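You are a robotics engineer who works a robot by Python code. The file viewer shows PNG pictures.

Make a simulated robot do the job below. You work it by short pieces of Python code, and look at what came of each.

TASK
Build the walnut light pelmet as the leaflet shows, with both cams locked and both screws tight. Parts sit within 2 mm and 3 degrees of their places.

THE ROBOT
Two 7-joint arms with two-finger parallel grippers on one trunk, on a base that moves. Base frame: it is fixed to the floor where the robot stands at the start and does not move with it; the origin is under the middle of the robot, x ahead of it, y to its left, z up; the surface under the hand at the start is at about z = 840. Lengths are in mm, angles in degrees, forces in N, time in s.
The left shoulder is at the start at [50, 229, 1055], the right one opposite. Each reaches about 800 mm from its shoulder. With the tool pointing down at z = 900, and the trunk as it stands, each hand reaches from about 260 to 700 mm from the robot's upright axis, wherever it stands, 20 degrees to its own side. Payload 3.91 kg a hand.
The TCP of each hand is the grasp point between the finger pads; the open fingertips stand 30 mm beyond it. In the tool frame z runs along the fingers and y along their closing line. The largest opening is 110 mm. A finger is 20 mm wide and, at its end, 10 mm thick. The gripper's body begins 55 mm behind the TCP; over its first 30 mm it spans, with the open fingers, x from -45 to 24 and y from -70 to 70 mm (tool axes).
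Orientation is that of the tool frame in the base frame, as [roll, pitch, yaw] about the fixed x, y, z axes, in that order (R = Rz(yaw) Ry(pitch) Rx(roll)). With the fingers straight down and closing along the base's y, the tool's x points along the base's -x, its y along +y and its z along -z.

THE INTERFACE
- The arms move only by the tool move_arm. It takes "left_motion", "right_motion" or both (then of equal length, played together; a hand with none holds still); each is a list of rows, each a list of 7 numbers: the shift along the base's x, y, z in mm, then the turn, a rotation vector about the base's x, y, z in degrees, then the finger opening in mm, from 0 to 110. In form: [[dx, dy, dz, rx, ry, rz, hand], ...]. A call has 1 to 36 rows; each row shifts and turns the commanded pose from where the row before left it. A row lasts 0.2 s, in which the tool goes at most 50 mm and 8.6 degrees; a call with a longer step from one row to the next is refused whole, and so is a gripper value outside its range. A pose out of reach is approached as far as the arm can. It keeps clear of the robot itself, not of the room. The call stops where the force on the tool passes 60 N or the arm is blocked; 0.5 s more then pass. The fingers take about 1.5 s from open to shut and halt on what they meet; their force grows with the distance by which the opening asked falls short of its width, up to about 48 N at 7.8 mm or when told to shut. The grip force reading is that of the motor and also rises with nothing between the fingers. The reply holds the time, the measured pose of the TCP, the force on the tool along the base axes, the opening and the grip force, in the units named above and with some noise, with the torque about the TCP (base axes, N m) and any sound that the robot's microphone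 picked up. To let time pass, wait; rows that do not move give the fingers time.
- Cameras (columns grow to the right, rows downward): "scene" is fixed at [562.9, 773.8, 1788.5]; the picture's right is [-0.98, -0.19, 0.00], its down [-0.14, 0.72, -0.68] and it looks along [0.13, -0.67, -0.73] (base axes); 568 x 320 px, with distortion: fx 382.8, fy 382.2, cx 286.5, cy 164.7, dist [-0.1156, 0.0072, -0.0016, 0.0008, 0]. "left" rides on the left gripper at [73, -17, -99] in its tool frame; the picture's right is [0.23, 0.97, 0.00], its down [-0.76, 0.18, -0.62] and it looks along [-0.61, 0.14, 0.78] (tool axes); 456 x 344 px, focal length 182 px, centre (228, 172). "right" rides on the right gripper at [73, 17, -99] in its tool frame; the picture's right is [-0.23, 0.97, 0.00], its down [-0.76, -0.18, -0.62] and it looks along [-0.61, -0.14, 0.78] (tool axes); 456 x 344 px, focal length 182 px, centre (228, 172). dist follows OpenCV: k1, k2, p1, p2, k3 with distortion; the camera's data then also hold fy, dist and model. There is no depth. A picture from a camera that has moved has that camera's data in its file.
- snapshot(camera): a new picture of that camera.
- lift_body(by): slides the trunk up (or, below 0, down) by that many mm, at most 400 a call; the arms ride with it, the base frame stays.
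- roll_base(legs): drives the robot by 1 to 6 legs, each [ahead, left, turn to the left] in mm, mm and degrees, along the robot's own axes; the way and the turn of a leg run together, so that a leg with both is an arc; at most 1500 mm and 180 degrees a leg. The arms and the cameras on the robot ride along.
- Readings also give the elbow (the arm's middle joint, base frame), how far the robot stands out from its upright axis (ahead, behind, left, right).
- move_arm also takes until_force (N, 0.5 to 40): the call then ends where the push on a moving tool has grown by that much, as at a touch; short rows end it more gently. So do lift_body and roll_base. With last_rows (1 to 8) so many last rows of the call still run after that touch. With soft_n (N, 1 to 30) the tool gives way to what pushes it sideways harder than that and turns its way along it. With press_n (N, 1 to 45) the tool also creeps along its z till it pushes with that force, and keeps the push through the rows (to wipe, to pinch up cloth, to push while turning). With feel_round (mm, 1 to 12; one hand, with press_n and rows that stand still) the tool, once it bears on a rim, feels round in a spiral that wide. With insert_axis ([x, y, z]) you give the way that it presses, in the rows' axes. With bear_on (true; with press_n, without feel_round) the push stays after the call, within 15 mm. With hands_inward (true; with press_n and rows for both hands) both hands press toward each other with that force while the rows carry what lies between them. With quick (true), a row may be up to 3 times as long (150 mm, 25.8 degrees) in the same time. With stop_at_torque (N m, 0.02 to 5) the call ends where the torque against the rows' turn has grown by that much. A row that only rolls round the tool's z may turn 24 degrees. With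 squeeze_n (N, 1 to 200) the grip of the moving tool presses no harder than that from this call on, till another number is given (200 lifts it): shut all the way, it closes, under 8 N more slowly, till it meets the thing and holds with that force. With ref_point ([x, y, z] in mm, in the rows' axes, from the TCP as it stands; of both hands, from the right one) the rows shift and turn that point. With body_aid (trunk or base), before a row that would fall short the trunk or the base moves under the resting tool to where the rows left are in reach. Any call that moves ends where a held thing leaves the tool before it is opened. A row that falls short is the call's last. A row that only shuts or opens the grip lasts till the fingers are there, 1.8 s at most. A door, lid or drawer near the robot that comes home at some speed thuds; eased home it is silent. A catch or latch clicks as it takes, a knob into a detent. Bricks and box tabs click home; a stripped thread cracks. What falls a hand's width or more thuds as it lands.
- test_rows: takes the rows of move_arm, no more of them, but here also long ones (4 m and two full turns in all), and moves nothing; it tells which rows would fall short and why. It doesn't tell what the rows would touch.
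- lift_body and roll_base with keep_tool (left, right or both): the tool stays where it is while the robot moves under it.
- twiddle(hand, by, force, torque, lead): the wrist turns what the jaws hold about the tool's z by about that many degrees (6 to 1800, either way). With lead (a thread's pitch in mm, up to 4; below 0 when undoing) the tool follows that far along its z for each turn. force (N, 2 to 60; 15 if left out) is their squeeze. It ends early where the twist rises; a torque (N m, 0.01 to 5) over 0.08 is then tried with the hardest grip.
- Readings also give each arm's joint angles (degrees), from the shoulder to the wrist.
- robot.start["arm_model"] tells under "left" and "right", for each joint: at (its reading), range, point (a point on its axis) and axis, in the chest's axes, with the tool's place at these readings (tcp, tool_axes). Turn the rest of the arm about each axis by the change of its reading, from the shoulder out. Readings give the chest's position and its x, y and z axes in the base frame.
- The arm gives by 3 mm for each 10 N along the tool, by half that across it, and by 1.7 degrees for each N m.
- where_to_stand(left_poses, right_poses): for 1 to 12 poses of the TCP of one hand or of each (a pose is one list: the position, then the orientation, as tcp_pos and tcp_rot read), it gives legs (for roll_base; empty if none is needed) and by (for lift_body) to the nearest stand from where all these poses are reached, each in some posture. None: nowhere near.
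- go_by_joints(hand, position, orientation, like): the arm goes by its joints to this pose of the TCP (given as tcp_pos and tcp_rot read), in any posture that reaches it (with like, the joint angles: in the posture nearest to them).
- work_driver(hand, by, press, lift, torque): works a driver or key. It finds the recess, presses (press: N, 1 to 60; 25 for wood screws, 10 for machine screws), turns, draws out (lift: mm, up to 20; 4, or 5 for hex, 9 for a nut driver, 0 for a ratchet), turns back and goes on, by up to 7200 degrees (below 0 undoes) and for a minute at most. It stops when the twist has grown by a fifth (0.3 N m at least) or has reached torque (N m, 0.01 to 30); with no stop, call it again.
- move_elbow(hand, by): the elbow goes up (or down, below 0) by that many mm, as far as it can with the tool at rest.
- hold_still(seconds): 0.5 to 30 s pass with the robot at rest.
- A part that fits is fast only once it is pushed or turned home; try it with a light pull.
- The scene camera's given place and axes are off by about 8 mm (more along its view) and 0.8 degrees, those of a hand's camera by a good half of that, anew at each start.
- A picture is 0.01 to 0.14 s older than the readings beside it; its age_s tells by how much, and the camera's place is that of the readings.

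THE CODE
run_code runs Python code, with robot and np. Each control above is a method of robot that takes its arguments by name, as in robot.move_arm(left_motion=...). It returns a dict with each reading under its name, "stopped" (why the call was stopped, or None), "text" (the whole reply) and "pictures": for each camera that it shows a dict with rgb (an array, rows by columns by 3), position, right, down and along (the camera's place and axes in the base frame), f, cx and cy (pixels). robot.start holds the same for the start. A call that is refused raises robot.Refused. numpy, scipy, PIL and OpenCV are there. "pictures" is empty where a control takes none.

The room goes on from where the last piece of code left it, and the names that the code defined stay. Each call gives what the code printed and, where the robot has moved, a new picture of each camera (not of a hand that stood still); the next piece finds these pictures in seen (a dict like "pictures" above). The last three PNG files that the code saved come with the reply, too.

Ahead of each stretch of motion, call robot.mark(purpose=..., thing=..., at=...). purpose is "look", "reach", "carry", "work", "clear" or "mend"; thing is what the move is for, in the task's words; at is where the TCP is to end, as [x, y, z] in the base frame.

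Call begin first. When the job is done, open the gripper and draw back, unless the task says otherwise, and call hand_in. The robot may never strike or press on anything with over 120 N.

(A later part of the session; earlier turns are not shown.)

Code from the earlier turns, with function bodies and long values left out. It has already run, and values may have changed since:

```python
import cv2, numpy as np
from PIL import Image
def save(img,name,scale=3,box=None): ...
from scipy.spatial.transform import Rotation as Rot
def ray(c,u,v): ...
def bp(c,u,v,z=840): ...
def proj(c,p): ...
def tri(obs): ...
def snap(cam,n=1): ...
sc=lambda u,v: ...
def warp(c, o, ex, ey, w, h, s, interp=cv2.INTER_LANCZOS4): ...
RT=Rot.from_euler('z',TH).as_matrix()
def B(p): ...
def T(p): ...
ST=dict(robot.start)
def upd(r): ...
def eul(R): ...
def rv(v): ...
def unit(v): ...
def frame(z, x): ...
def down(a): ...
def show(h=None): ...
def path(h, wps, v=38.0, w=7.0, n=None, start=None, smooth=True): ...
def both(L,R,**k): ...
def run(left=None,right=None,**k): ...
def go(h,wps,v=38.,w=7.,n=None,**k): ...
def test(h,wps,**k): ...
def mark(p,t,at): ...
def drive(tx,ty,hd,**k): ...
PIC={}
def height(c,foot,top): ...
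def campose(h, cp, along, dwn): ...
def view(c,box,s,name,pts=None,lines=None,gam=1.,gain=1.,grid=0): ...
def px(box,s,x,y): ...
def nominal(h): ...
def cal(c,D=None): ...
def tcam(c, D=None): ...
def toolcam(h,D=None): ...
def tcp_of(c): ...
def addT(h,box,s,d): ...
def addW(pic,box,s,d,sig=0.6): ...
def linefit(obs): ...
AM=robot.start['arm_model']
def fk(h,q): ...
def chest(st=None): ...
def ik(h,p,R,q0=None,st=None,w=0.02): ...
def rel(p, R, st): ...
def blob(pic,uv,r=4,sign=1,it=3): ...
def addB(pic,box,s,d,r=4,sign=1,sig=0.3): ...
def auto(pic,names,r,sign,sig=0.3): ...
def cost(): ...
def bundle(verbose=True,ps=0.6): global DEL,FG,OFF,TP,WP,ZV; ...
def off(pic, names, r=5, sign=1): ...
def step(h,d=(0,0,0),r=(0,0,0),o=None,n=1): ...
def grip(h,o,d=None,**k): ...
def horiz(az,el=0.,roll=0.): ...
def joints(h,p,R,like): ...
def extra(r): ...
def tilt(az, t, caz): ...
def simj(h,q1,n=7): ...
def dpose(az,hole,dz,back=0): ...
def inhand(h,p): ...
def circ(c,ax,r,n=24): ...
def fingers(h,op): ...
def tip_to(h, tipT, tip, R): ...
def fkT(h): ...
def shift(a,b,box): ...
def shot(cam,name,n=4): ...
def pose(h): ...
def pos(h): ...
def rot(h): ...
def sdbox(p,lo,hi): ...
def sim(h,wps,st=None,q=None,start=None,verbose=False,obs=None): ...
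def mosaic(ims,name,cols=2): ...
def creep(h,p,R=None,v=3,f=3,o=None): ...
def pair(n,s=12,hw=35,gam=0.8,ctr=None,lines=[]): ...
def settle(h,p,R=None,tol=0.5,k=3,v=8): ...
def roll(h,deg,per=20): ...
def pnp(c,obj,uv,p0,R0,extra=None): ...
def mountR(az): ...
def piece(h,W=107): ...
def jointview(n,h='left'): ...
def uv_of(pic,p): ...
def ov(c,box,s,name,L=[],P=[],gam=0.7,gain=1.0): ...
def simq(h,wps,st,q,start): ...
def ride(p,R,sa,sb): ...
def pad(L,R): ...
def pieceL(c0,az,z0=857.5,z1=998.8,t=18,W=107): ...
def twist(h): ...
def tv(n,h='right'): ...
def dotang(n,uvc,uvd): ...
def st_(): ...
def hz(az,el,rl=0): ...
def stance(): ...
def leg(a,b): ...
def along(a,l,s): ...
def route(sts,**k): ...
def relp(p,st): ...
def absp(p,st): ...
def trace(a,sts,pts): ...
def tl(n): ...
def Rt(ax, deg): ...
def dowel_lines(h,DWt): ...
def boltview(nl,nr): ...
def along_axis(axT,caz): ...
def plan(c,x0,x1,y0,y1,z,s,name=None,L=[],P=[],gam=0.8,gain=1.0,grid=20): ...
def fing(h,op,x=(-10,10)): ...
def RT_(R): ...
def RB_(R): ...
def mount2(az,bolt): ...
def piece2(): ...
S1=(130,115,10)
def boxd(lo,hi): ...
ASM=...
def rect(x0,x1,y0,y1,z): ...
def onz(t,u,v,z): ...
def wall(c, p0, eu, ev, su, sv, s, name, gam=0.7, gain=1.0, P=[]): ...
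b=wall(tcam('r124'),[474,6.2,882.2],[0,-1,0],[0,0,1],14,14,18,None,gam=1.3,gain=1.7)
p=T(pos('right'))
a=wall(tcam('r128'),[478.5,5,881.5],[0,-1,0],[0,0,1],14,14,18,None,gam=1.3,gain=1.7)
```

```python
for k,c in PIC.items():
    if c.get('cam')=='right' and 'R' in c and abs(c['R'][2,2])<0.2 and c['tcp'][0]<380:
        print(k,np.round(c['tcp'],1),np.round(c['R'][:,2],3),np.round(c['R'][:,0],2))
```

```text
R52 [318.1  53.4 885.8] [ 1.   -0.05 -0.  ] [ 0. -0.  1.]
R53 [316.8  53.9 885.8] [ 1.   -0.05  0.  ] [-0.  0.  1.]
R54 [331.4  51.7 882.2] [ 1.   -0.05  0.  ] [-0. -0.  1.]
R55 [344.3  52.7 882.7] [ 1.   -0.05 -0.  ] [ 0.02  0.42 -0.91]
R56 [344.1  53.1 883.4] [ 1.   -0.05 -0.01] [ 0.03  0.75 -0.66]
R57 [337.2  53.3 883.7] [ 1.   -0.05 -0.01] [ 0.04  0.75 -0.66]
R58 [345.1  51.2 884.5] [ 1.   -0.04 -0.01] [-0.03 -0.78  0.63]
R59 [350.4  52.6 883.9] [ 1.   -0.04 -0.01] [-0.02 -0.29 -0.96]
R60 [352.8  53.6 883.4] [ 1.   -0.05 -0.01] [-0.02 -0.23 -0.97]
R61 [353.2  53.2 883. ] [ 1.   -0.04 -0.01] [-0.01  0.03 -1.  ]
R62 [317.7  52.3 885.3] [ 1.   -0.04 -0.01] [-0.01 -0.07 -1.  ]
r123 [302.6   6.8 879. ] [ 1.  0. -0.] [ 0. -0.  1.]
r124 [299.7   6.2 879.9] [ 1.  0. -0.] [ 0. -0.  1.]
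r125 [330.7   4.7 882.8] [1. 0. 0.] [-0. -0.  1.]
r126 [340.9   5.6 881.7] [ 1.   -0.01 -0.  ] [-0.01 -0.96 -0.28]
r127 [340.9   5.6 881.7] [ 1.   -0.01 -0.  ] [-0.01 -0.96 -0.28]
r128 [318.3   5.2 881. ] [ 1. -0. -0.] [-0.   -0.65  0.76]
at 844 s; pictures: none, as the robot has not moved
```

```python
ims=[]
for k,dz in [('R53',157),('R55',138),('R57',146),('R62',172)]:
    c=PIC[k]; p0=c['tcp']+c['R']@np.array([0,0,dz])
    ims.append(wall(tcam(k),p0,[0,-1,0],[0,0,1],14,14,16,None,gam=1.3,gain=1.7))
Image.fromarray(np.vstack([np.hstack(ims[:2]),np.hstack(ims[2:])])).save('a.png')
```

```text
at 844 s; pictures: a.png
```

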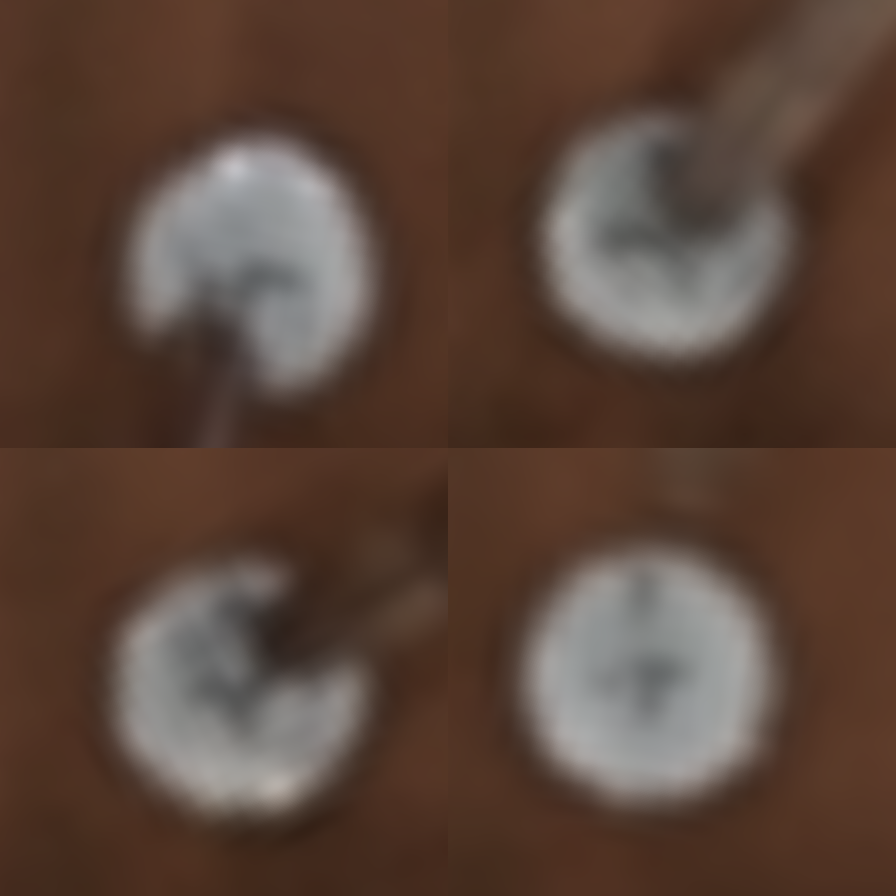

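```python
print([ (k,v) for k,v in ST.items() if 'stand' in k or 'trunk' in k])
mark('clear','right end piece',(400,190,1090))
run(left=[list(B(np.array([1.5,0,5.])))+[0,0,0,0]]*2+[[0,0,0,0,0,0,0]])
show('left')
```

```text
[('trunk travel left (down, up)', [-375.0, 128.0]), ('stands out', [623.0, 295.0, 377.0, 383.0])]
left T [487.93  12.48 964.53] z [0.002, -0.004, -1.0] x [-0.011, 1.0, -0.004] op 17.6 gf 48.1 F [ 6.09  1.99 21.3 ] M [0.11, 0.26, 0.2]
    j [86.5, 19.0, -84.0, 67.7, -94.8, 93.1, 159.0] elbow [ 358.    282.85 1136.3 ]
base T [-79.21 111.24] hd -19.8 chest z 1154.2 t 844.7 stopped None
at 845 s; pictures: scene
```

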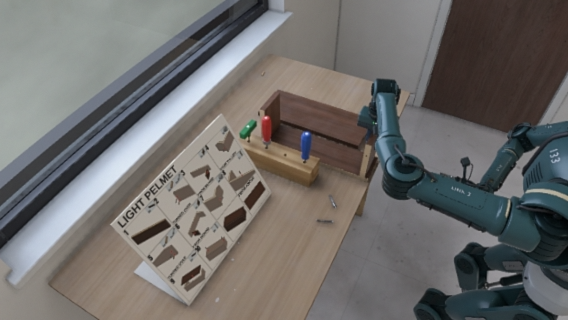

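```python
run(left=[list(B(np.array([1.3,0,5.5])))+[0,0,0,0]]*2)
show('left')
grip('left',40)
show('left')
sa=list(stance())+[1155]; sb=list(S1)+[1155]
ph,Rh=ride([722,80,1066],RT.T@down(0),sb,sa); print(ph)
trace(stance(),[S1],[relp(ph,stance()),[330,380,1090]])
pl=absp(np.array([330,380,1090.]),stance()); print(pl)
p=T(pos('left'))
wl=[(p+np.array([0,0,80]),None,40),(pl,down(30),40)]
wr=[((305,-40,905),hz(-3,10,20),0),((345,-125,1000),horiz(-15,50),0),(ph,RT@Rh,0)]
ql=sim('left',wl,obs=ASM); qr=sim('right',wr,obs=ASM)
```

```text
left T [488.11  12.45 964.52] z [0.0, -0.004, -1.0] x [-0.01, 1.0, -0.004] op 17.6 gf 48.3 F [-0.01  1.46  2.1 ] M [-0.19, -0.15, 0.26]
    j [86.6, 19.1, -84.0, 67.9, -94.7, 93.1, 159.0] elbow [ 360.28  285.39 1137.  ]
base T [-79.21 111.24] hd -19.8 chest z 1155.3 t 845.3 stopped None
left T [487.9   12.37 962.54] z [-0.001, -0.003, -1.0] x [-0.0, 1.0, -0.003] op 39.5 gf 0.1 F [ 0.65 -0.44 -0.6 ] M [-0.02, -0.02, 0.04]
    j [86.4, 19.2, -84.1, 68.0, -94.8, 92.9, 158.6] elbow [ 358.73  287.85 1137.  ]
base T [-79.21 111.24] hd -19.8 chest z 1155.6 t 846.1 stopped None
[ 417.12 -213.34 1066.  ]
[-27. 102. -12.] [[507.0, -156.0], [376.0, 403.0]]
[26. 99. -5.] [[589.0, -87.0], [387.0, 450.0]]
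[ 78. 104.   3.] [[661.0, -8.0], [391.0, 498.0]]
[130. 115.  10.] [[722.0, 80.0], [389.0, 547.0]]
[ 360.01  356.99 1090.  ]
left end q [ 94.94  84.25 -69.91 119.57 -76.59 111.29  87.75] el [ 195.29  581.61 1166.7 ] err 0 near: {}
right end q [  88.48   18.1   -65.4    61.73   76.71 -110.37 -129.07] el [ 146.16 -297.29 1155.99] err 0 near: {}
at 846 s; pictures: scene, left
```

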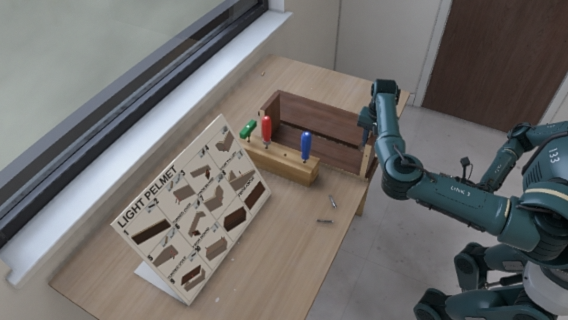

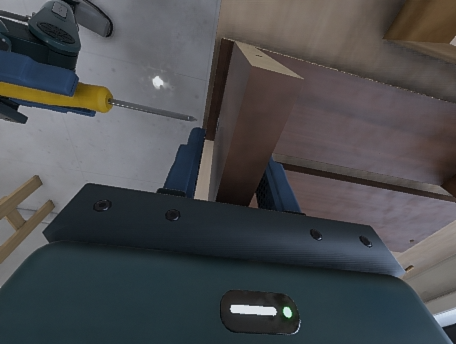

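```python
pl=absp(np.array([350,330,1060.]),stance())
wl=[(p+np.array([0,0,78]),None,40),(pl,down(80),40)]
ql=sim('left',wl,obs=ASM)
L,Rr=path('left',wl),path('right',wr); n=max(len(L),len(Rr)); L,Rr=path('left',wl,n=n),path('right',wr,n=n)
mark('carry','cross driver',(725,148,985))
run(left=L,right=Rr)
route([S1])
show()
go('right',[((724.5,148,1064),down(0),0)],v=25)
show('right')
shot('right','r129')
t=tv('r129'); c=tcam('r129')
ov(c,(200,70,260,130),13,'a.png',P=[[725.8,148.2,907.5]],L=[[c0 for c0 in [PIC['r129']['tcp']+PIC['r129']['R']@np.array([0,0,s]) for s in (100,157)]]])
```

```text
left end q [ 92.65  76.87 -73.59 122.11 -79.11 105.66 146.63] el [ 229.67  559.64 1165.35] err 0 near: {}
left T [ 416.94  499.49 1059.27] z [-0.0, 0.003, -1.0] x [-0.343, 0.939, 0.003] op 39.5 gf 0.2 F [-0.1  -0.03  0.9 ] M [-0.01, -0.0, 0.05]
    j [91.6, 77.8, -72.6, 123.1, -79.3, 105.6, 146.9] elbow [ 173.63  659.33 1167.3 ]
right T [ 724.79   78.81 1064.37] z [0.004, -0.003, -1.0] x [1.0, 0.004, 0.004] op 26.6 gf 48.0 F [-1.2   0.17 -0.5 ] M [0.04, 0.02, -0.01]
    j [91.3, 19.7, -72.1, 62.9, 82.3, -106.8, -128.0] elbow [ 534.78 -135.34 1169.8 ]
base T [134.69 116.59] hd 10.1 chest z 1156.7 t 852.5 stopped None
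right T [ 722.55  148.52 1064.49] z [0.004, -0.001, -1.0] x [1.0, 0.005, 0.004] op 26.6 gf 48.0 F [-0.46  0.49 -0.4 ] M [-0.05, -0.05, 0.02]
    j [92.5, 7.8, -72.4, 51.8, 80.4, -105.6, -127.2] elbow [ 530.92  -70.11 1176.3 ]
base T [135.1  116.61] hd 10.1 chest z 1156.8 t 854.5 stopped None
at 855 s; pictures: scene, right, left, a.png
```

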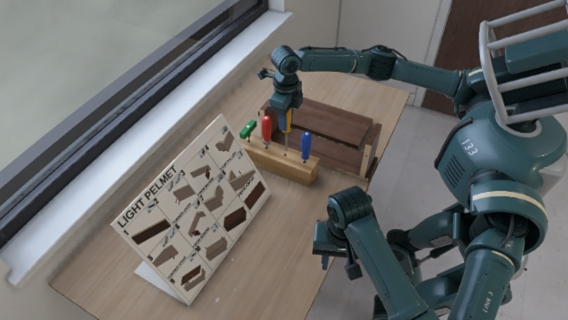

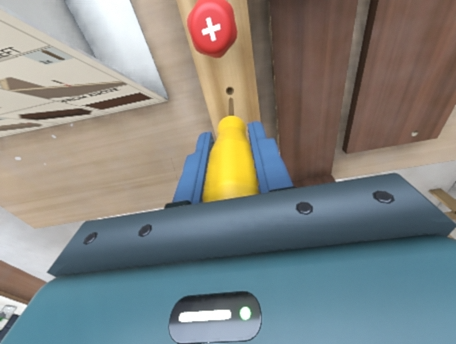

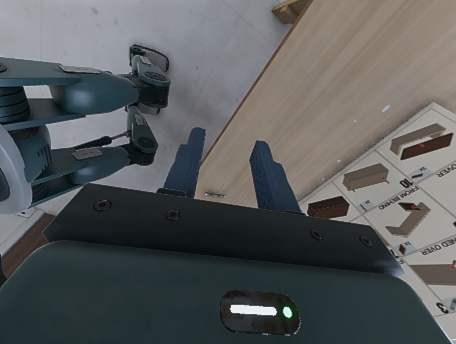

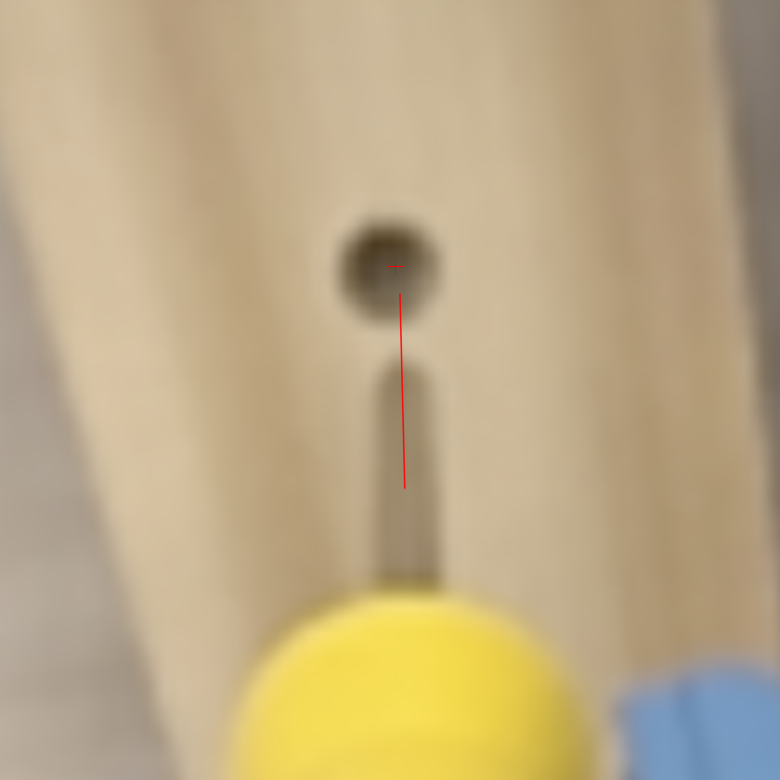

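```python
ph_=onz(t,*px((200,70,260,130),13,388,271),157); print(ph_)
P=PIC['r129']; d=P['R']@np.array([ph_[0]+0.7,ph_[1]-0.2,0]); p=T(pos('right'))+d; print(p)
r=go('right',[((p[0],p[1],1052),None,0),((p[0],p[1],1030),None,0)],v=6,until_force=5)
show('right')
if not r['stopped']:
    r=go('right',[((p[0],p[1],981),None,0)],v=8,until_force=5)
    show('right')
```

```text
[  2.33  -0.68 157.  ]
[ 725.57  149.41 1064.5 ]
right T [ 726.15  149.49 1030.47] z [0.003, 0.0, -1.0] x [1.0, 0.002, 0.003] op 26.6 gf 48.0 F [ 0.29 -0.64 -0.4 ] M [-0.03, 0.0, -0.01]
    j [89.2, 8.2, -73.0, 52.5, 78.8, -102.7, -127.2] elbow [ 531.66  -74.06 1154.8 ]
base T [135.1  116.61] hd 10.1 chest z 1156.8 t 856.8 stopped None
STOP stopped in row 8 (right hand): the force on the tool changed by as much as was asked; the commanded pose now lies on the row's line, as far along as the tool got
right T [726.36 149.   983.34] z [0.005, 0.003, -1.0] x [1.0, -0.005, 0.005] op 26.6 gf 48.4 F [0.46 1.28 0.9 ] M [0.04, -0.08, 0.0]
    j [84.6, 9.3, -74.8, 54.6, 77.1, -98.2, -126.2] elbow [ 532.5   -81.21 1131.  ]
base T [135.1  116.61] hd 10.1 chest z 1156.8 t 859.8 stopped stopped in row 8 (right hand): the force on the tool changed by as much as was asked; the commanded pose now lies on the row's line, as far along as the tool got
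at 860 s; pictures: scene, right
```

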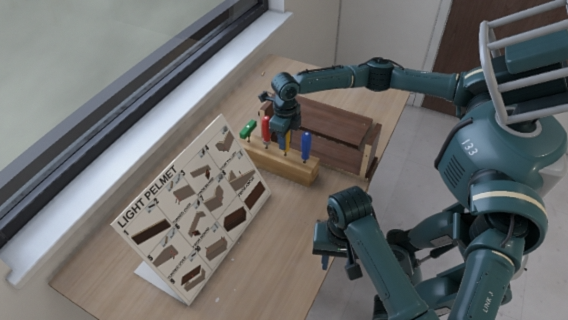

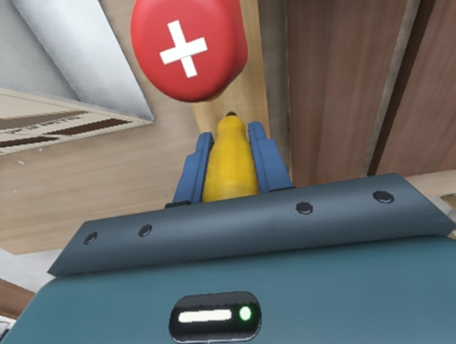

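```python
mark('clear','cross driver',(726,149,1078))
grip('right',48)
p=T(pos('right'))
go('right',[((p[0],p[1],1078),None,48)],v=28)
show('right')
shot('right','r130'); shot('scene','s130')
plan(tcam('r130'),440,980,-260,220,857.5,1.8,'a.png',L=[rect(545,946,-210,-50,857.5),rect(466.5,866.5,-28.5,77.5,857.5)])
```

```text
right T [ 727.36  147.31 1076.41] z [0.004, 0.002, -1.0] x [1.0, -0.005, 0.004] op 47.7 gf 0.1 F [-0.17  0.58 -0.1 ] M [0.03, 0.01, -0.01]
    j [93.5, 6.5, -70.7, 48.7, 79.3, -106.8, -128.5] elbow [ 531.11  -66.51 1182.2 ]
base T [135.1  116.61] hd 10.1 chest z 1156.8 t 862.5 stopped None
at 862 s; pictures: scene, right, a.png
```

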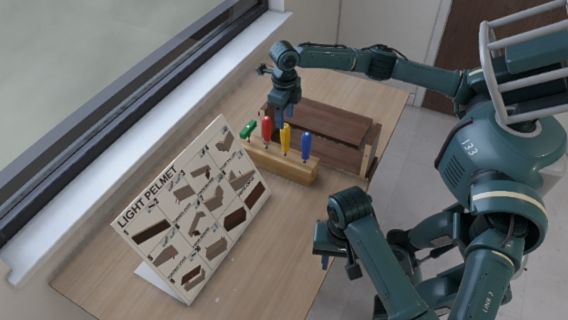

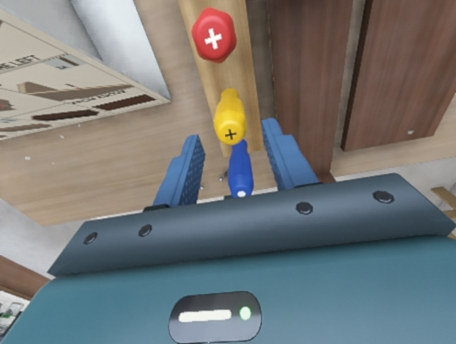

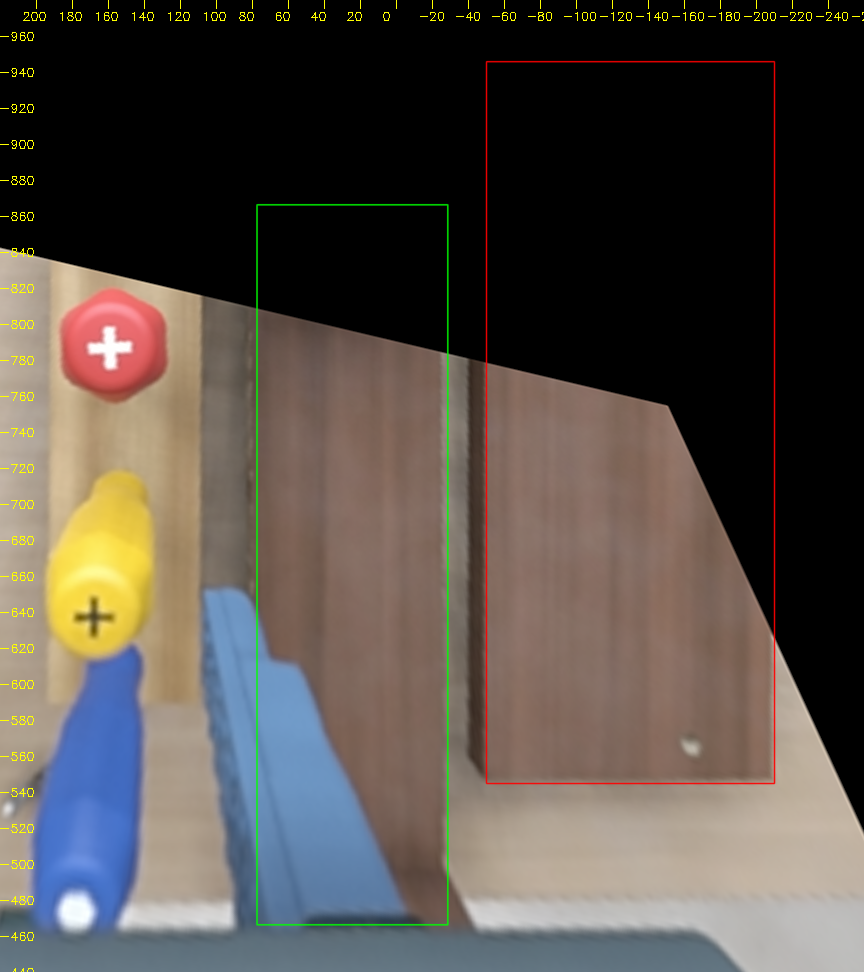

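```python
def margin(h,q):
    rg=np.array(AM[h]['range']); return np.minimum(q-rg[:,0],rg[:,1]-q)
def chain(h,poses,st,q0=None,n=4):
    q=np.array(ST[h+'_joint angles'] if q0 is None else q0,float); out=[]
    pp,Rp=None,None
    for p,R in poses:
        p=np.array(p,float)
        if pp is None: seq=[(p,R)]*2
        else:
            dr=Rot.from_matrix(R@Rp.T).as_rotvec()
            seq=[(pp+(p-pp)*f,Rot.from_rotvec(dr*f).as_matrix()@Rp) for f in np.arange(1,n+1)/n]
        for a,b in seq: q,e,el,wr=ik(h,a,b,q0=q,st=st)
        out.append((q,e,el,wr)); pp,Rp=p,R
    return out
def RX(a): return RT@Rot.from_euler('x',a,degrees=True).as_matrix()@RT.T
def tip_pose(a,t0,g,piv,dy):
    # a: tipping angle 0..90 about +tx (up -> -ty); t0: lean of the hand at the start
    Q=Rot.from_euler('x',a,degrees=True).as_matrix()
    return np.array(piv)+Q@(np.array(g)-np.array(piv))+np.array([0,dy,0]), RX(a-t0)@down(90)
g=[487.8,52,974]; piv=[487.8,-27,839.6]
print(np.round(T(tip_pose(0,60,g,piv,0)[1][:,2]),2),np.round(T(tip_pose(90,60,g,piv,0)[1][:,2]),2))
for st in [(120,-200,0,1155),(120,-260,0,1155),(130,-260,10,1155),(100,-230,-10,1155),(130,-300,15,1155)]:
  for t0 in (50,65):
    o=chain('left',[tip_pose(a,t0,g,piv,-123*a/90) for a in (0,30,60,90)],st)
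    print(st,t0,[ (np.round(x[0]).astype(int).tolist(),x[1]) for x in (o[0],o[-1])],min(margin('left',x[0]).min() for x in o).round())
  o=chain('right',[((735,-112,887),down(st[2])),((735,-407,887),down(st[2]))],st)
  print('   R',[ (np.round(x[0]).astype(int).tolist(),x[1]) for x in o])
```

```text
[-0.   -0.87 -0.5 ] [-0.    0.5  -0.87]
(120, -200, 0, 1155) 50 [([71, 83, -81, 114, -48, 61, 105], 0.0), ([87, -23, -105, 62, -89, 115, 172], 10.7)] 0.0
(120, -200, 0, 1155) 65 [([65, 84, -82, 109, -29, 60, 86], 0.0), ([110, -23, -124, 74, -59, 83, 172], 3.1)] 0.0
   R [([82, -23, -90, 12, 85, -76, -145], 28.2), ([81, 22, -88, 49, 85, -84, -152], 0.0)]
(120, -260, 0, 1155) 50 [([74, 88, -85, 107, -43, 69, 95], 0.0), ([110, -23, -129, 77, -59, 92, 172], 3.5)] 0.0
(120, -260, 0, 1155) 65 [([69, 87, -86, 101, -26, 70, 80], 0.0), ([119, -18, -131, 88, -54, 72, 172], 0.0)] 0.0
   R [([81, -23, -90, 20, 83, -71, -137], 51.9), ([82, -7, -88, 2, 87, -88, -171], 23.2)]
(130, -260, 10, 1155) 50 [([65, 71, -70, 101, -50, 74, 101], 0.0), ([87, -23, -105, 70, -92, 115, 172], 5.0)] 0.0
(130, -260, 10, 1155) 65 [([57, 70, -67, 95, -35, 75, 89], 0.0), ([78, -14, -91, 80, -104, 115, 172], 5.5)] 0.0
   R [([81, -21, -76, 7, 71, -80, -151], 17.1), ([79, 36, -86, 69, 83, -85, -147], 0.0)]
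(100, -230, -10, 1155) 50 [([87, 100, -98, 113, -43, 65, 97], 0.0), ([115, -23, -140, 77, -48, 86, 170], 0.0)] 0.0
(100, -230, -10, 1155) 65 [([87, 99, -106, 107, -25, 66, 80], 0.0), ([121, -15, -138, 88, -48, 70, 172], 0.0)] 0.0
   R [([80, -23, -90, 29, 81, -64, -128], 84.7), ([82, -11, -88, 7, 85, -80, -161], 14.5)]
(130, -300, 15, 1155) 50 [([64, 63, -66, 91, -52, 83, 97], 0.0), ([88, -22, -105, 74, -94, 115, 171], 0.0)] 0.0
(130, -300, 15, 1155) 65 [([56, 61, -61, 84, -40, 85, 89], 0.0), ([85, -12, -97, 84, -97, 108, 172], 0.0)] 0.0
   R [([81, -20, -75, 7, 71, -79, -153], 19.8), ([79, 39, -86, 73, 83, -84, -146], 0.0)]
at 862 s; pictures: none, as the robot has not moved
```

```python
import itertools,time
def tip_pose(a,t0,g,piv,dy,caz=90):
    Q=Rot.from_euler('x',a,degrees=True).as_matrix()
    return np.array(piv)+Q@(np.array(g)-np.array(piv))+np.array([0,dy,0]), RX(a-t0)@down(caz)
res=[];t00=time.time()
qR=np.array([85,20,-80,70,85,-95,-40.]); qL=np.array([85,30,-80,80,-85,95,-20.])
for st in [(150,-150,0,1155),(170,-100,10,1155),(170,-200,20,1155),(180,-280,30,1155),(150,-50,-10,1155)]:
  for h,caz,q0,t0s in [('right',-90,qR,(25,40)),('left',-90,qL,(55,70))]:
    for t0 in t0s:
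      o=chain(h,[tip_pose(a,t0,g,piv,-123*a/90,caz) for a in (0,45,90)],st,q0=q0,n=2)
      print(st,h,t0,[ (np.round(x[0]).astype(int).tolist(),x[1]) for x in (o[0],o[-1])],min(margin(h,x[0]).min() for x in o).round())
print(time.time()-t00)
```

```text
(150, -150, 0, 1155) right 25 [([91, -23, -90, 69, 91, -103, 2], 49.3), ([32, 69, -56, 121, 126, -43, -76], 0.0)] 0.0
(150, -150, 0, 1155) right 40 [([89, -23, -90, 69, 90, -110, 2], 82.0), ([47, 69, -66, 126, 106, -47, -52], 0.0)] 0.0
(150, -150, 0, 1155) left 55 [([68, 84, -82, 124, -47, 51, -73], 0.0), ([81, -23, -94, 68, -97, 115, 1], 24.5)] 0.0
(150, -150, 0, 1155) left 70 [([61, 84, -83, 119, -25, 50, -96], 0.0), ([94, -23, -105, 71, -80, 95, 2], 0.0)] 0.0
(170, -100, 10, 1155) right 25 [([88, -15, -90, 76, 94, -115, 13], 0.0), ([62, 97, -99, 127, 156, -39, -109], 0.0)] 0.0
(170, -100, 10, 1155) right 40 [([97, -23, -104, 66, 108, -115, 8], 9.2), ([83, 98, -110, 133, 123, -41, -73], 0.0)] 0.0
(170, -100, 10, 1155) left 55 [([56, 61, -66, 123, -64, 55, -55], 0.0), ([77, -23, -90, 79, -103, 104, 1], 96.5)] 0.0
(170, -100, 10, 1155) left 70 [([40, 60, -54, 119, -51, 53, -71], 0.0), ([78, -23, -90, 79, -102, 97, 1], 63.4)] 0.0
(170, -200, 20, 1155) right 25 [([89, -23, -90, 55, 92, -114, 8], 3.1), ([77, 96, -119, 138, 151, -18, -104], 0.1)] 0.0
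(170, -200, 20, 1155) right 40 [([93, -23, -98, 55, 102, -115, 8], 35.6), ([66, 95, -99, 144, 95, -24, -40], 0.4)] 0.0
(170, -200, 20, 1155) left 55 [([56, 55, -60, 106, -57, 74, -70], 0.0), ([73, -23, -90, 84, -110, 115, -5], 63.5)] 0.0
(170, -200, 20, 1155) left 70 [([44, 52, -49, 101, -48, 75, -78], 0.0), ([76, -23, -90, 83, -106, 106, -5], 31.4)] 0.0
(180, -280, 30, 1155) right 25 [([90, -23, -90, 44, 93, -110, 8], 18.2), ([37, 91, -87, 144, 81, 5, -33], 7.0)] 0.0
(180, -280, 30, 1155) right 40 [([90, -23, -94, 44, 97, -115, 8], 50.3), ([46, 89, -84, 144, 72, -17, -14], 25.8)] 0.0
(180, -280, 30, 1155) left 55 [([59, 43, -57, 88, -58, 90, -79], 0.0), ([77, -23, -94, 88, -109, 115, -10], 42.0)] 0.0
(180, -280, 30, 1155) left 70 [([52, 40, -50, 81, -50, 94, -84], 0.0), ([73, -23, -90, 87, -110, 113, -12], 10.5)] 0.0
(150, -50, -10, 1155) right 25 [([89, -23, -90, 75, 88, -110, -2], 19.6), ([33, 62, -48, 105, 129, -66, -83], 0.0)] 0.0
(150, -50, -10, 1155) right 40 [([90, -23, -93, 76, 89, -115, -2], 51.7), ([47, 65, -60, 111, 117, -64, -70], 0.0)] 0.0
(150, -50, -10, 1155) left 55 [([69, 85, -86, 137, -63, 35, -51], 0.0), ([80, -23, -90, 60, -99, 111, 3], 53.8)] 0.0
(150, -50, -10, 1155) left 70 [([61, 87, -87, 133, -29, 29, -91], 0.0), ([81, -23, -90, 60, -98, 104, 3], 21.1)] 0.0
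11.319123268127441
at 862 s; pictures: none, as the robot has not moved
```

```python
for st in [(125,-355,0,1155),(125,-355,-10,1155),(110,-380,0,1155),(125,-355,0,1100)]:
    for t0 in (50,60,70):
      o=chain('left',[tip_pose(a,t0,g,piv,-120*a/90,90) for a in (0,45,90)],st,n=3)
      print(st,t0,[ (np.round(x[0]).astype(int).tolist(),x[1]) for x in o],min(margin('left',x[0]).min() for x in o).round())
o=chain('right',[((690,-110,887),down(-10))],(125,-60,0,1155)); print(o)
```

```text
(125, -355, 0, 1155) 50 [([77, 90, -88, 92, -40, 82, 83], 0.0), ([91, 64, -86, 126, -84, 89, 152], 0.0), ([88, 6, -105, 95, -92, 115, 172], 29.0)] 0.0
(125, -355, 0, 1155) 60 [([73, 89, -88, 86, -29, 85, 75], 0.0), ([88, 70, -84, 125, -80, 82, 145], 0.0), ([81, 14, -93, 102, -99, 115, 172], 25.0)] 0.0
(125, -355, 0, 1155) 70 [([67, 87, -88, 82, -19, 88, 69], 0.0), ([83, 75, -81, 124, -73, 74, 137], 0.0), ([72, 19, -82, 108, -106, 115, 172], 17.0)] 0.0
(125, -355, -10, 1155) 50 [([98, 108, -106, 96, -43, 86, 83], 0.0), ([101, 81, -96, 134, -83, 88, 153], 0.0), ([127, -11, -147, 107, -50, 69, 172], 7.8)] 0.0
(125, -355, -10, 1155) 60 [([99, 107, -112, 91, -33, 88, 77], 0.0), ([102, 87, -98, 133, -78, 80, 145], 0.0), ([130, -6, -147, 112, -52, 59, 172], 6.0)] 0.0
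(125, -355, -10, 1155) 70 [([98, 104, -117, 86, -22, 91, 69], 0.0), ([100, 92, -98, 131, -72, 73, 136], 0.0), ([132, 1, -147, 117, -55, 52, 172], 5.9)] 0.0
(110, -380, 0, 1155) 50 [([74, 87, -84, 83, -40, 87, 80], 0.0), ([88, 66, -82, 122, -85, 91, 146], 0.0), ([88, 11, -104, 97, -94, 115, 172], 20.0)] 0.0
(110, -380, 0, 1155) 60 [([69, 85, -83, 78, -30, 90, 74], 0.0), ([84, 71, -79, 121, -79, 84, 139], 0.0), ([81, 18, -93, 103, -101, 115, 172], 14.7)] 0.0
(110, -380, 0, 1155) 70 [([63, 83, -81, 72, -20, 94, 69], 0.0), ([78, 75, -75, 119, -72, 77, 132], 0.0), ([73, 23, -82, 109, -106, 115, 172], 6.0)] 0.0
(125, -355, 0, 1100) 50 [([83, 91, -84, 93, -40, 88, 90], 0.0), ([98, 63, -82, 124, -77, 96, 152], 0.0), ([126, -9, -132, 101, -58, 85, 172], 0.0)] 0.0
(125, -355, 0, 1100) 60 [([80, 91, -86, 89, -30, 89, 84], 0.0), ([96, 69, -81, 123, -72, 88, 146], 0.0), ([127, -2, -130, 106, -59, 77, 172], 0.0)] 0.0
(125, -355, 0, 1100) 70 [([76, 90, -87, 85, -20, 91, 78], 0.0), ([92, 74, -80, 122, -67, 81, 140], 0.0), ([127, 6, -128, 110, -62, 71, 172], 0.0)] 0.0
[(array([  74.94,    9.31,  -77.31,   58.96,   72.07,  -90.83, -122.13]), 0.0, array([ 474.61, -319.92, 1078.94]), array([ 689.94, -110.02, 1077.  ]))]
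at 862 s; pictures: none, as the robot has not moved
```

```python
g=[487.8,56,950]
for st in [(125,-355,0,1155),(110,-355,0,1155),(125,-355,0,1110),(125,-355,8,1155)]:
    for t0 in (80,90):
      o=chain('left',[tip_pose(a,t0,g,piv,-120*a/90,90) for a in (0,30,60,90)],st,n=3)
      print(st,t0,[ (np.round(x[0]).astype(int).tolist(),x[1]) for x in (o[0],o[2],o[3])],min(margin('left',x[0]).min() for x in o).round(),o[0][2].round(),o[-1][2].round())
```

```text
(125, -355, 0, 1155) 80 [([55, 82, -82, 73, -10, 94, 61], 0.0), ([77, 66, -77, 126, -83, 77, 148], 0.0), ([64, 27, -71, 116, -110, 115, 172], 2.0)] 0.0 [ 228.  178. 1120.] [ 434.   -3. 1036.]
(125, -355, 0, 1155) 90 [([46, 78, -76, 68, -3, 100, 59], 0.0), ([69, 71, -71, 125, -77, 69, 140], 0.0), ([70, 35, -77, 119, -103, 99, 172], 0.0)] 0.0 [ 238.  173. 1101.] [ 427.   34. 1070.]
(110, -355, 0, 1155) 80 [([52, 79, -77, 70, -12, 95, 63], 0.0), ([75, 64, -75, 122, -84, 78, 147], 0.0), ([71, 28, -78, 113, -106, 109, 172], 0.0)] 0.0 [ 224.  175. 1110.] [ 429.    1. 1066.]
(110, -355, 0, 1155) 90 [([43, 75, -70, 65, -5, 101, 62], 0.0), ([67, 68, -69, 121, -78, 71, 139], 0.0), ([77, 35, -84, 116, -100, 94, 171], 0.0)] 1.0 [ 232.  169. 1088.] [ 419.   35. 1097.]
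(125, -355, 0, 1110) 80 [([64, 86, -86, 78, -10, 94, 67], 0.0), ([86, 66, -78, 125, -76, 80, 149], 0.0), ([123, 19, -125, 117, -70, 68, 172], 0.1)] 0.0 [ 215.  182. 1092.] [ 430.  -39. 1264.]
(125, -355, 0, 1110) 90 [([57, 83, -83, 74, -1, 99, 64], 0.0), ([80, 71, -74, 125, -71, 73, 142], 0.0), ([66, 31, -63, 120, -102, 112, 172], 0.1)] 0.0 [ 225.  179. 1080.] [ 430.   17. 1004.]
(125, -355, 8, 1155) 80 [([46, 67, -59, 67, -23, 98, 73], 0.0), ([72, 52, -71, 119, -86, 83, 146], 0.0), ([79, 19, -87, 109, -101, 102, 171], 0.0)] 1.0 [ 209.  169. 1068.] [ 422.    3. 1101.]
(125, -355, 8, 1155) 90 [([40, 62, -52, 62, -19, 103, 73], 0.0), ([65, 56, -64, 118, -81, 77, 139], 0.0), ([75, 25, -82, 112, -102, 97, 167], 0.0)] 5.0 [ 215.  159. 1042.] [ 404.   30. 1082.]
at 862 s; pictures: none, as the robot has not moved
```

```python
for st,dy in [((100,-355,8,1155),-120),((100,-355,8,1155),0),((110,-370,10,1155),-60),((90,-380,15,1155),-120),((100,-355,15,1155),-120)]:
    for t0 in (85,):
      o=chain('left',[tip_pose(a,t0,g,piv,dy*a/90,90) for a in (0,30,60,90)],st,n=3)
      print(st,dy,t0,[ (np.round(x[0]).astype(int).tolist(),x[1]) for x in (o[0],o[2],o[3])],min(margin('left',x[0]).min() for x in o).round(),o[0][2].round(),o[-1][2].round())
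```

```text
(100, -355, 8, 1155) -120 85 [([44, 58, -50, 58, -27, 104, 76], 0.0), ([67, 50, -65, 112, -85, 83, 140], 0.0), ([76, 21, -83, 105, -103, 100, 165], 0.0)] 7.0 [ 211.  151. 1038.] [ 391.   10. 1087.]
(100, -355, 8, 1155) 0 85 [([44, 58, -50, 58, -27, 104, 76], 0.0), ([64, 60, -60, 108, -80, 85, 127], 0.0), ([71, 41, -75, 112, -105, 101, 150], 0.0)] 11.0 [ 211.  151. 1038.] [ 325.   97. 1079.]
(110, -370, 10, 1155) -60 85 [([46, 56, -48, 54, -30, 107, 76], 0.0), ([64, 55, -61, 110, -82, 85, 132], 0.0), ([72, 31, -78, 111, -105, 102, 157], 0.0)] 8.0 [ 217.  133. 1033.] [ 353.   53. 1076.]
(90, -380, 15, 1155) -120 85 [([60, 41, -59, 33, -32, 115, 73], 0.0), ([76, 43, -75, 102, -80, 81, 132], 0.0), ([83, 16, -90, 98, -99, 94, 157], 0.0)] 0.0 [ 238.   96. 1042.] [ 354.   -5. 1120.]
(100, -355, 15, 1155) -120 85 [([51, 45, -47, 48, -37, 109, 79], 0.0), ([69, 39, -66, 106, -86, 86, 138], 0.0), ([77, 12, -84, 98, -104, 100, 160], 0.0)] 6.0 [ 216.  128. 1020.] [ 367.    0. 1088.]
at 862 s; pictures: none, as the robot has not moved
```

```python
D0=(105,-55,8); D1=(105,-350,8)
g=[487.8,47,975]
o=chain('left',[tip_pose(a,80,g,piv,-100*a/90,90) for a in (0,30,60,90)],list(D1)+[1155],n=3)
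print([ (np.round(x[0]).astype(int).tolist(),x[1]) for x in o])
pg0,Rg0=tip_pose(0,80,g,piv,0,90)
pre=pg0-T(Rg0[:,2])*105+np.array([0,0,10]); print(pre)
print(chain('left',[(pre,Rg0)],list(D1)+[1155]))
mark('reach','top board',(690,-110,888))
route([D0])
show()
s=list(stance())+[1155]
pl,Rl=ride(pre,RT.T@Rg0,list(D1)+[1155],s)
wl=[(pl,RT@Rl,44)]
p=T(pos('right'))
wr=[((692,-100,990),None,48),((690,-110,900),down(-2),48)]
sim('left',wl,obs=ASM); sim('right',wr,obs=ASM)
```

```text
[([49, 65, -57, 68, -25, 96, 78], 0.0), ([61, 68, -60, 101, -53, 76, 108], 0.0), ([75, 47, -72, 114, -86, 83, 147], 0.0), ([80, 17, -89, 103, -102, 100, 168], 0.0)]
[ 487.8   150.4  1003.23]
[(array([  85.56,   60.13, -115.84,   38.77,   -0.01,  115.  ,   61.81]), 4.8, array([ 253.6 ,  164.55, 1133.14]), array([ 482.77,  334.65, 1038.44]))]
left T [ 399.25  318.65 1059.2 ] z [0.003, 0.003, -1.0] x [-0.308, 0.951, 0.002] op 39.5 gf 0.1 F [-0.65  0.44 -0.3 ] M [0.01, 0.01, 0.01]
    j [91.6, 77.8, -72.6, 123.1, -79.3, 105.6, 146.9] elbow [ 160.67  486.66 1163.4 ]
right T [ 696.26  -44.72 1076.76] z [0.004, 0.002, -1.0] x [0.999, -0.038, 0.004] op 47.7 gf 0.0 F [-0.11 -0.34  0.  ] M [0.04, 0.04, -0.01]
    j [93.5, 6.5, -70.7, 48.8, 79.3, -106.8, -128.5] elbow [ 490.81 -249.68 1183.  ]
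base T [102.13 -54.95] hd 8.3 chest z 1156.8 t 864.8 stopped None
left end q [  84.66   60.16 -114.33   38.59   -0.78  115.     61.96] el [ 247.79  460.3  1132.78] err 4.9 near: {}
right end q [  74.89   21.45  -75.28   65.18   73.47  -92.13 -128.09] el [ 482.14 -327.32 1084.65] err 0 near: {}
at 865 s; pictures: scene, right, left
```

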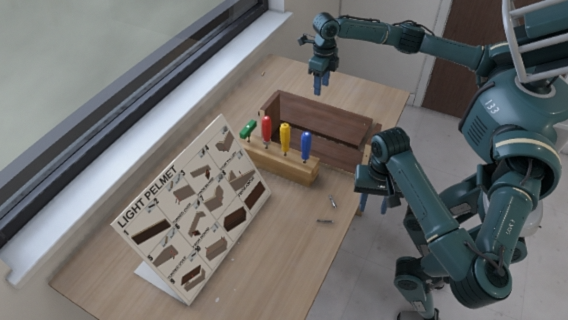

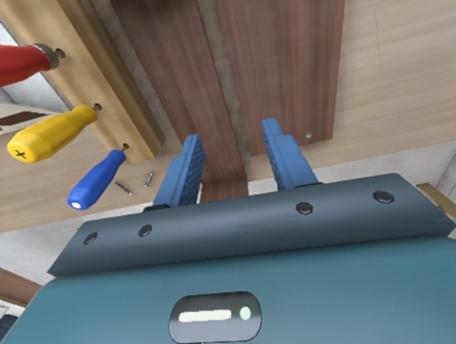

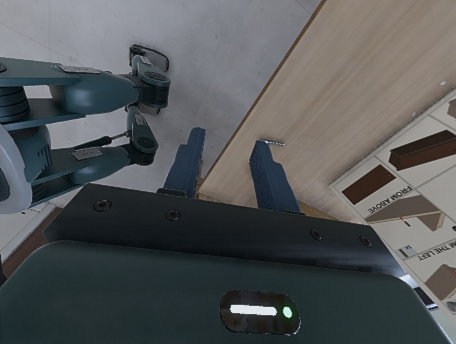

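```python
pre=np.array([487.8,72,1048.]); Rpre=RX(-70)@down(90)
pl,Rl=ride(pre,RT.T@Rpre,list(D1)+[1155],s)
wl=[(pl,RT@Rl,44)]
sim('left',wl,obs=ASM)
L,Rr=path('left',wl),path('right',wr); n=max(len(L),len(Rr)); L,Rr=path('left',wl,n=n),path('right',wr,n=n)
run(left=L,right=Rr)
shot('right','r131')
go('right',[((690,-110,884),None,48)],v=4,until_force=5)
mark('carry','top board',(690,-405,888))
run(right=[[0,0,0,0,0,0,48]]*6,press_n=20,bear_on=True)
show()
plan(tcam('r131'),500,860,-260,20,857.5,2.6,'a.png',L=[rect(545,946,-210,-50,857.5),rect(466.5,866.5,-28.5,77.5,857.5)])
```

```text
left end q [ 71.96  71.35 -73.18  71.16 -25.78  97.64  84.9 ] el [ 189.09  479.8  1125.98] err 0 near: {}
STOP stopped in row 6 (right hand): the force on the tool changed by as much as was asked; the commanded pose now lies on the row's line, as far along as the tool got
left T [ 481.27  368.96 1047.65] z [0.008, -0.94, -0.341] x [0.003, 0.342, -0.94] op 43.8 gf 0.1 F [0.42 0.33 0.4 ] M [0.03, -0.02, -0.02]
    j [71.1, 71.8, -72.2, 70.8, -25.9, 98.1, 84.5] elbow [ 189.93  477.08 1126.7 ]
right T [ 689.96 -110.91  887.12] z [0.003, -0.002, -1.0] x [0.999, -0.039, 0.003] op 47.8 gf 0.1 F [-3.14 -2.79 18.9 ] M [-0.22, 0.28, 0.02]
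    j [73.7, 20.2, -75.4, 63.5, 72.3, -90.8, -128.5] elbow [ 479.23 -325.9  1077.1 ]
base T [102.02 -55.29] hd 8.3 chest z 1156.9 t 871.3 stopped None
at 871 s; pictures: scene, right, left, a.png
```

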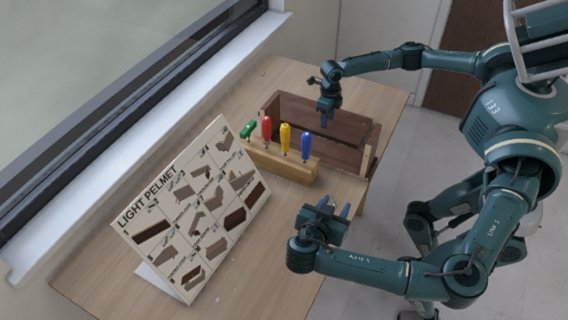

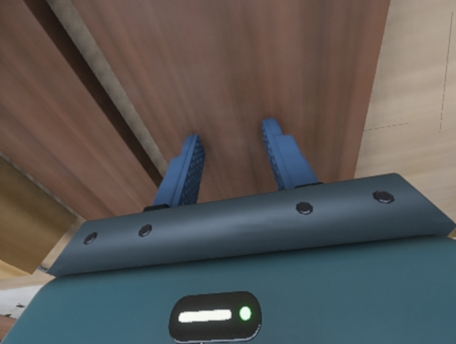

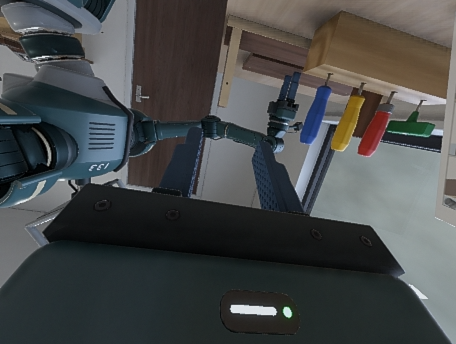

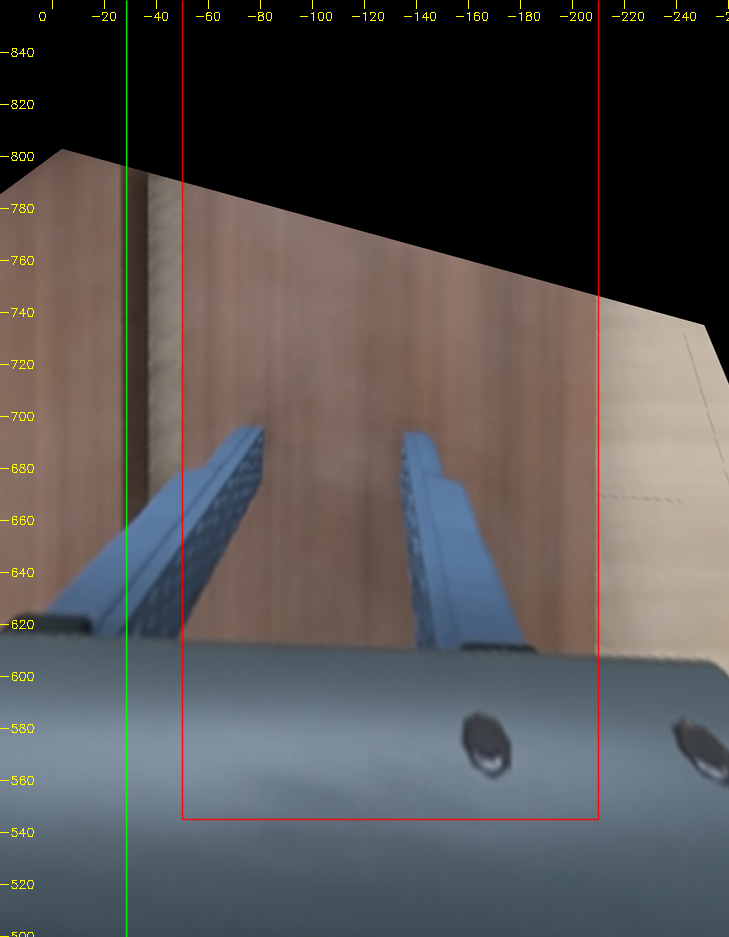

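```python
s=stance()
route([(s[0]+2,s[1]-285,s[2])])
show()
shot('right','r132'); shot('left','l132'); shot('scene','s132')
plan(tcam('r132'),520,820,-560,-280,857.5,2.6,'a.png',L=[rect(545,946,-505,-345,857.5)])
ov(tcam('s132'),(240,40,440,190),5,'b.png',L=[rect(545,946,-495,-335,857.5),rect(461,1113,-462,813,839.6)])
```

```text
left T [ 481.16   85.96 1047.82] z [0.011, -0.94, -0.342] x [0.0, 0.342, -0.94] op 43.8 gf 0.0 F [-0.01 -0.32  0.2 ] M [0.01, 0.01, -0.03]
    j [71.1, 71.8, -72.2, 70.9, -25.9, 98.1, 84.6] elbow [ 188.16  193.49 1126.1 ]
right T [ 691.47 -388.03  887.97] z [0.006, 0.005, -1.0] x [1.0, -0.031, 0.006] op 46.5 gf 0.1 F [ 2.75  7.68 16.8 ] M [-0.16, 0.14, -0.04]
    j [73.8, 19.6, -75.4, 63.2, 72.4, -90.6, -128.6] elbow [ 481.16 -606.85 1078.7 ]
base T [ 101.79 -344.17] hd 8.3 chest z 1158.8 t 874.3 stopped None
at 874 s; pictures: scene, right, left, a.png, b.png
```

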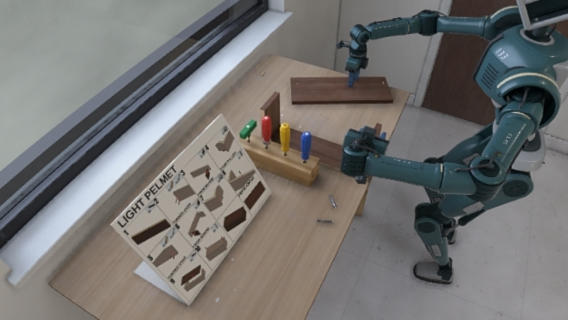

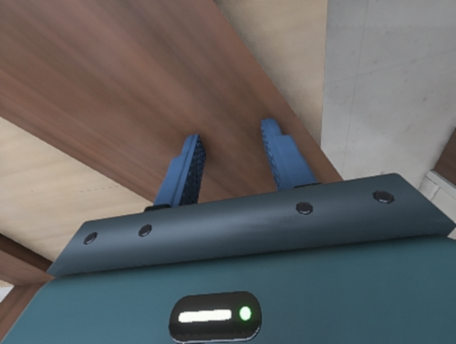

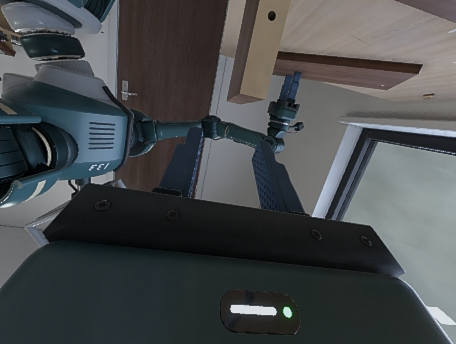

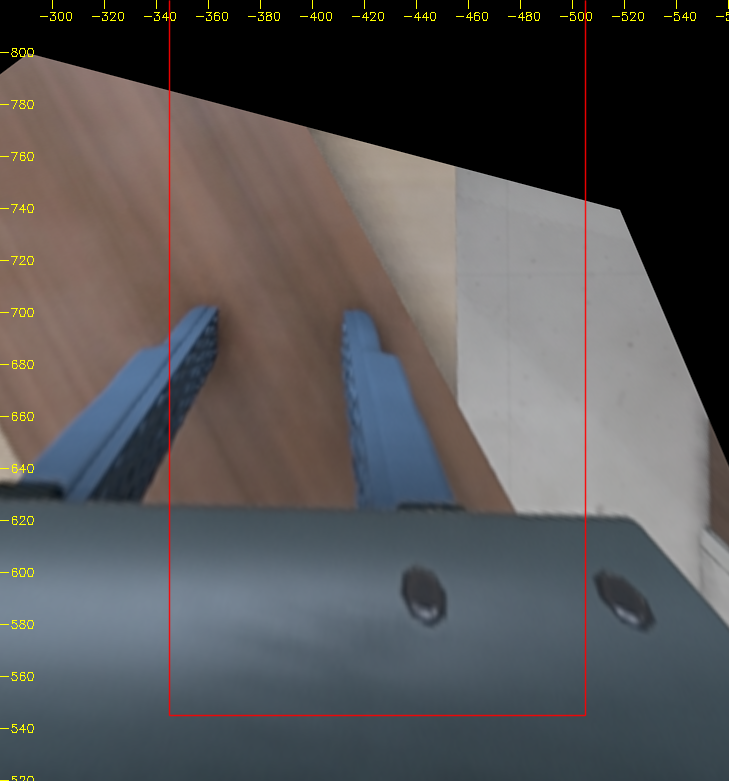

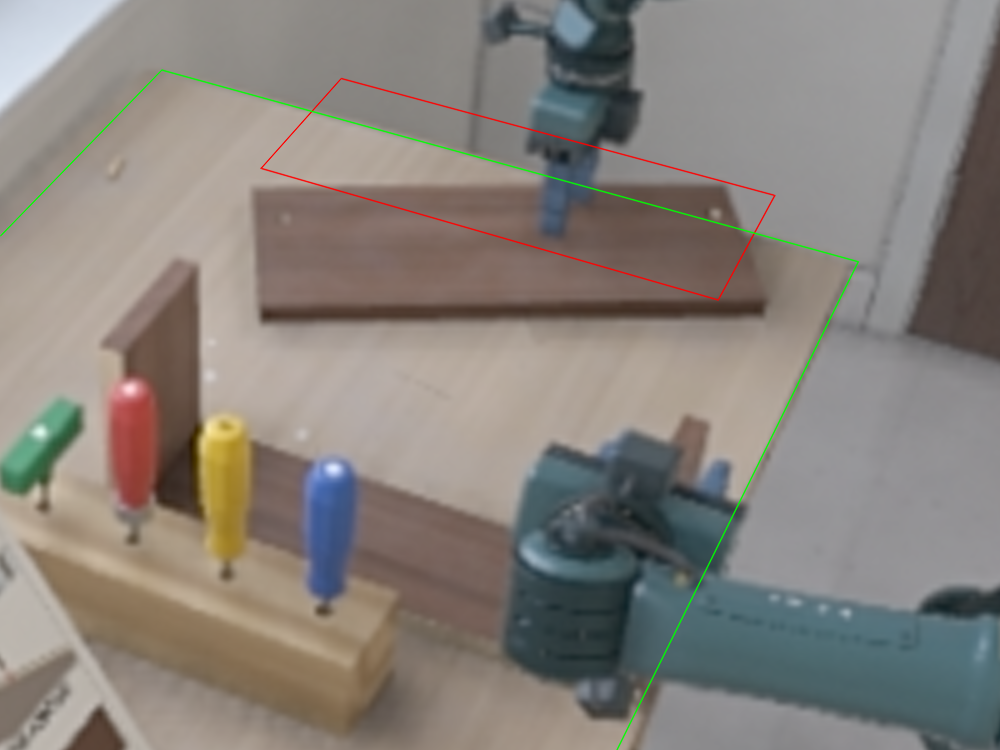

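```python
cs=tcam('s132'); box=(240,40,440,190)
Cn=np.array([bp(cs,*px(box,5,*q),857.5) for q in [(253,187),(724,184),(764,300),(261,312)]]); print(Cn.round(1)); print(Cn.mean(0))
for i in range(4): d=Cn[(i+1)%4]-Cn[i]; print(np.linalg.norm(d).round(1),np.degrees(np.arctan2(d[1],d[0])).round(1))
print([bp(cs,*px(box,5,*q),857.5).round(1) for q in [(286,217),(715,212)]])
def board(cx,cy,a,z=857.5,L=400,W=159):
    u=np.array([np.cos(np.radians(a)),np.sin(np.radians(a)),0]); v=np.array([-u[1],u[0],0]); c=np.array([cx,cy,z])
    return [c+u*L/2*i+v*W/2*j for i,j in [(-1,-1),(1,-1),(1,1),(-1,1),(-1,-1)]]
m=Cn.mean(0)
plan(tcam('r132'),560,820,-520,-240,857.5,3,'a.png',L=[board(m[0],m[1],29)])
ov(tcam('l132'),(200,0,456,130),4,'b.png',L=[board(m[0],m[1],29),rect(478.8,496.8,-27,79,998.8)])
```

```text
[[ 939.  -306.9  857.5]
 [ 587.6 -490.7  857.5]
 [ 512.2 -351.3  857.5]
 [ 857.  -159.2  857.5]]
[ 723.94 -327.01  857.5 ]
396.6 -152.4
158.5 118.4
394.7 29.1
168.9 -61.0
[array([ 895.3, -280.6,  857.5]), array([ 582.3, -447.9,  857.5])]
at 874 s; pictures: a.png, b.png
```

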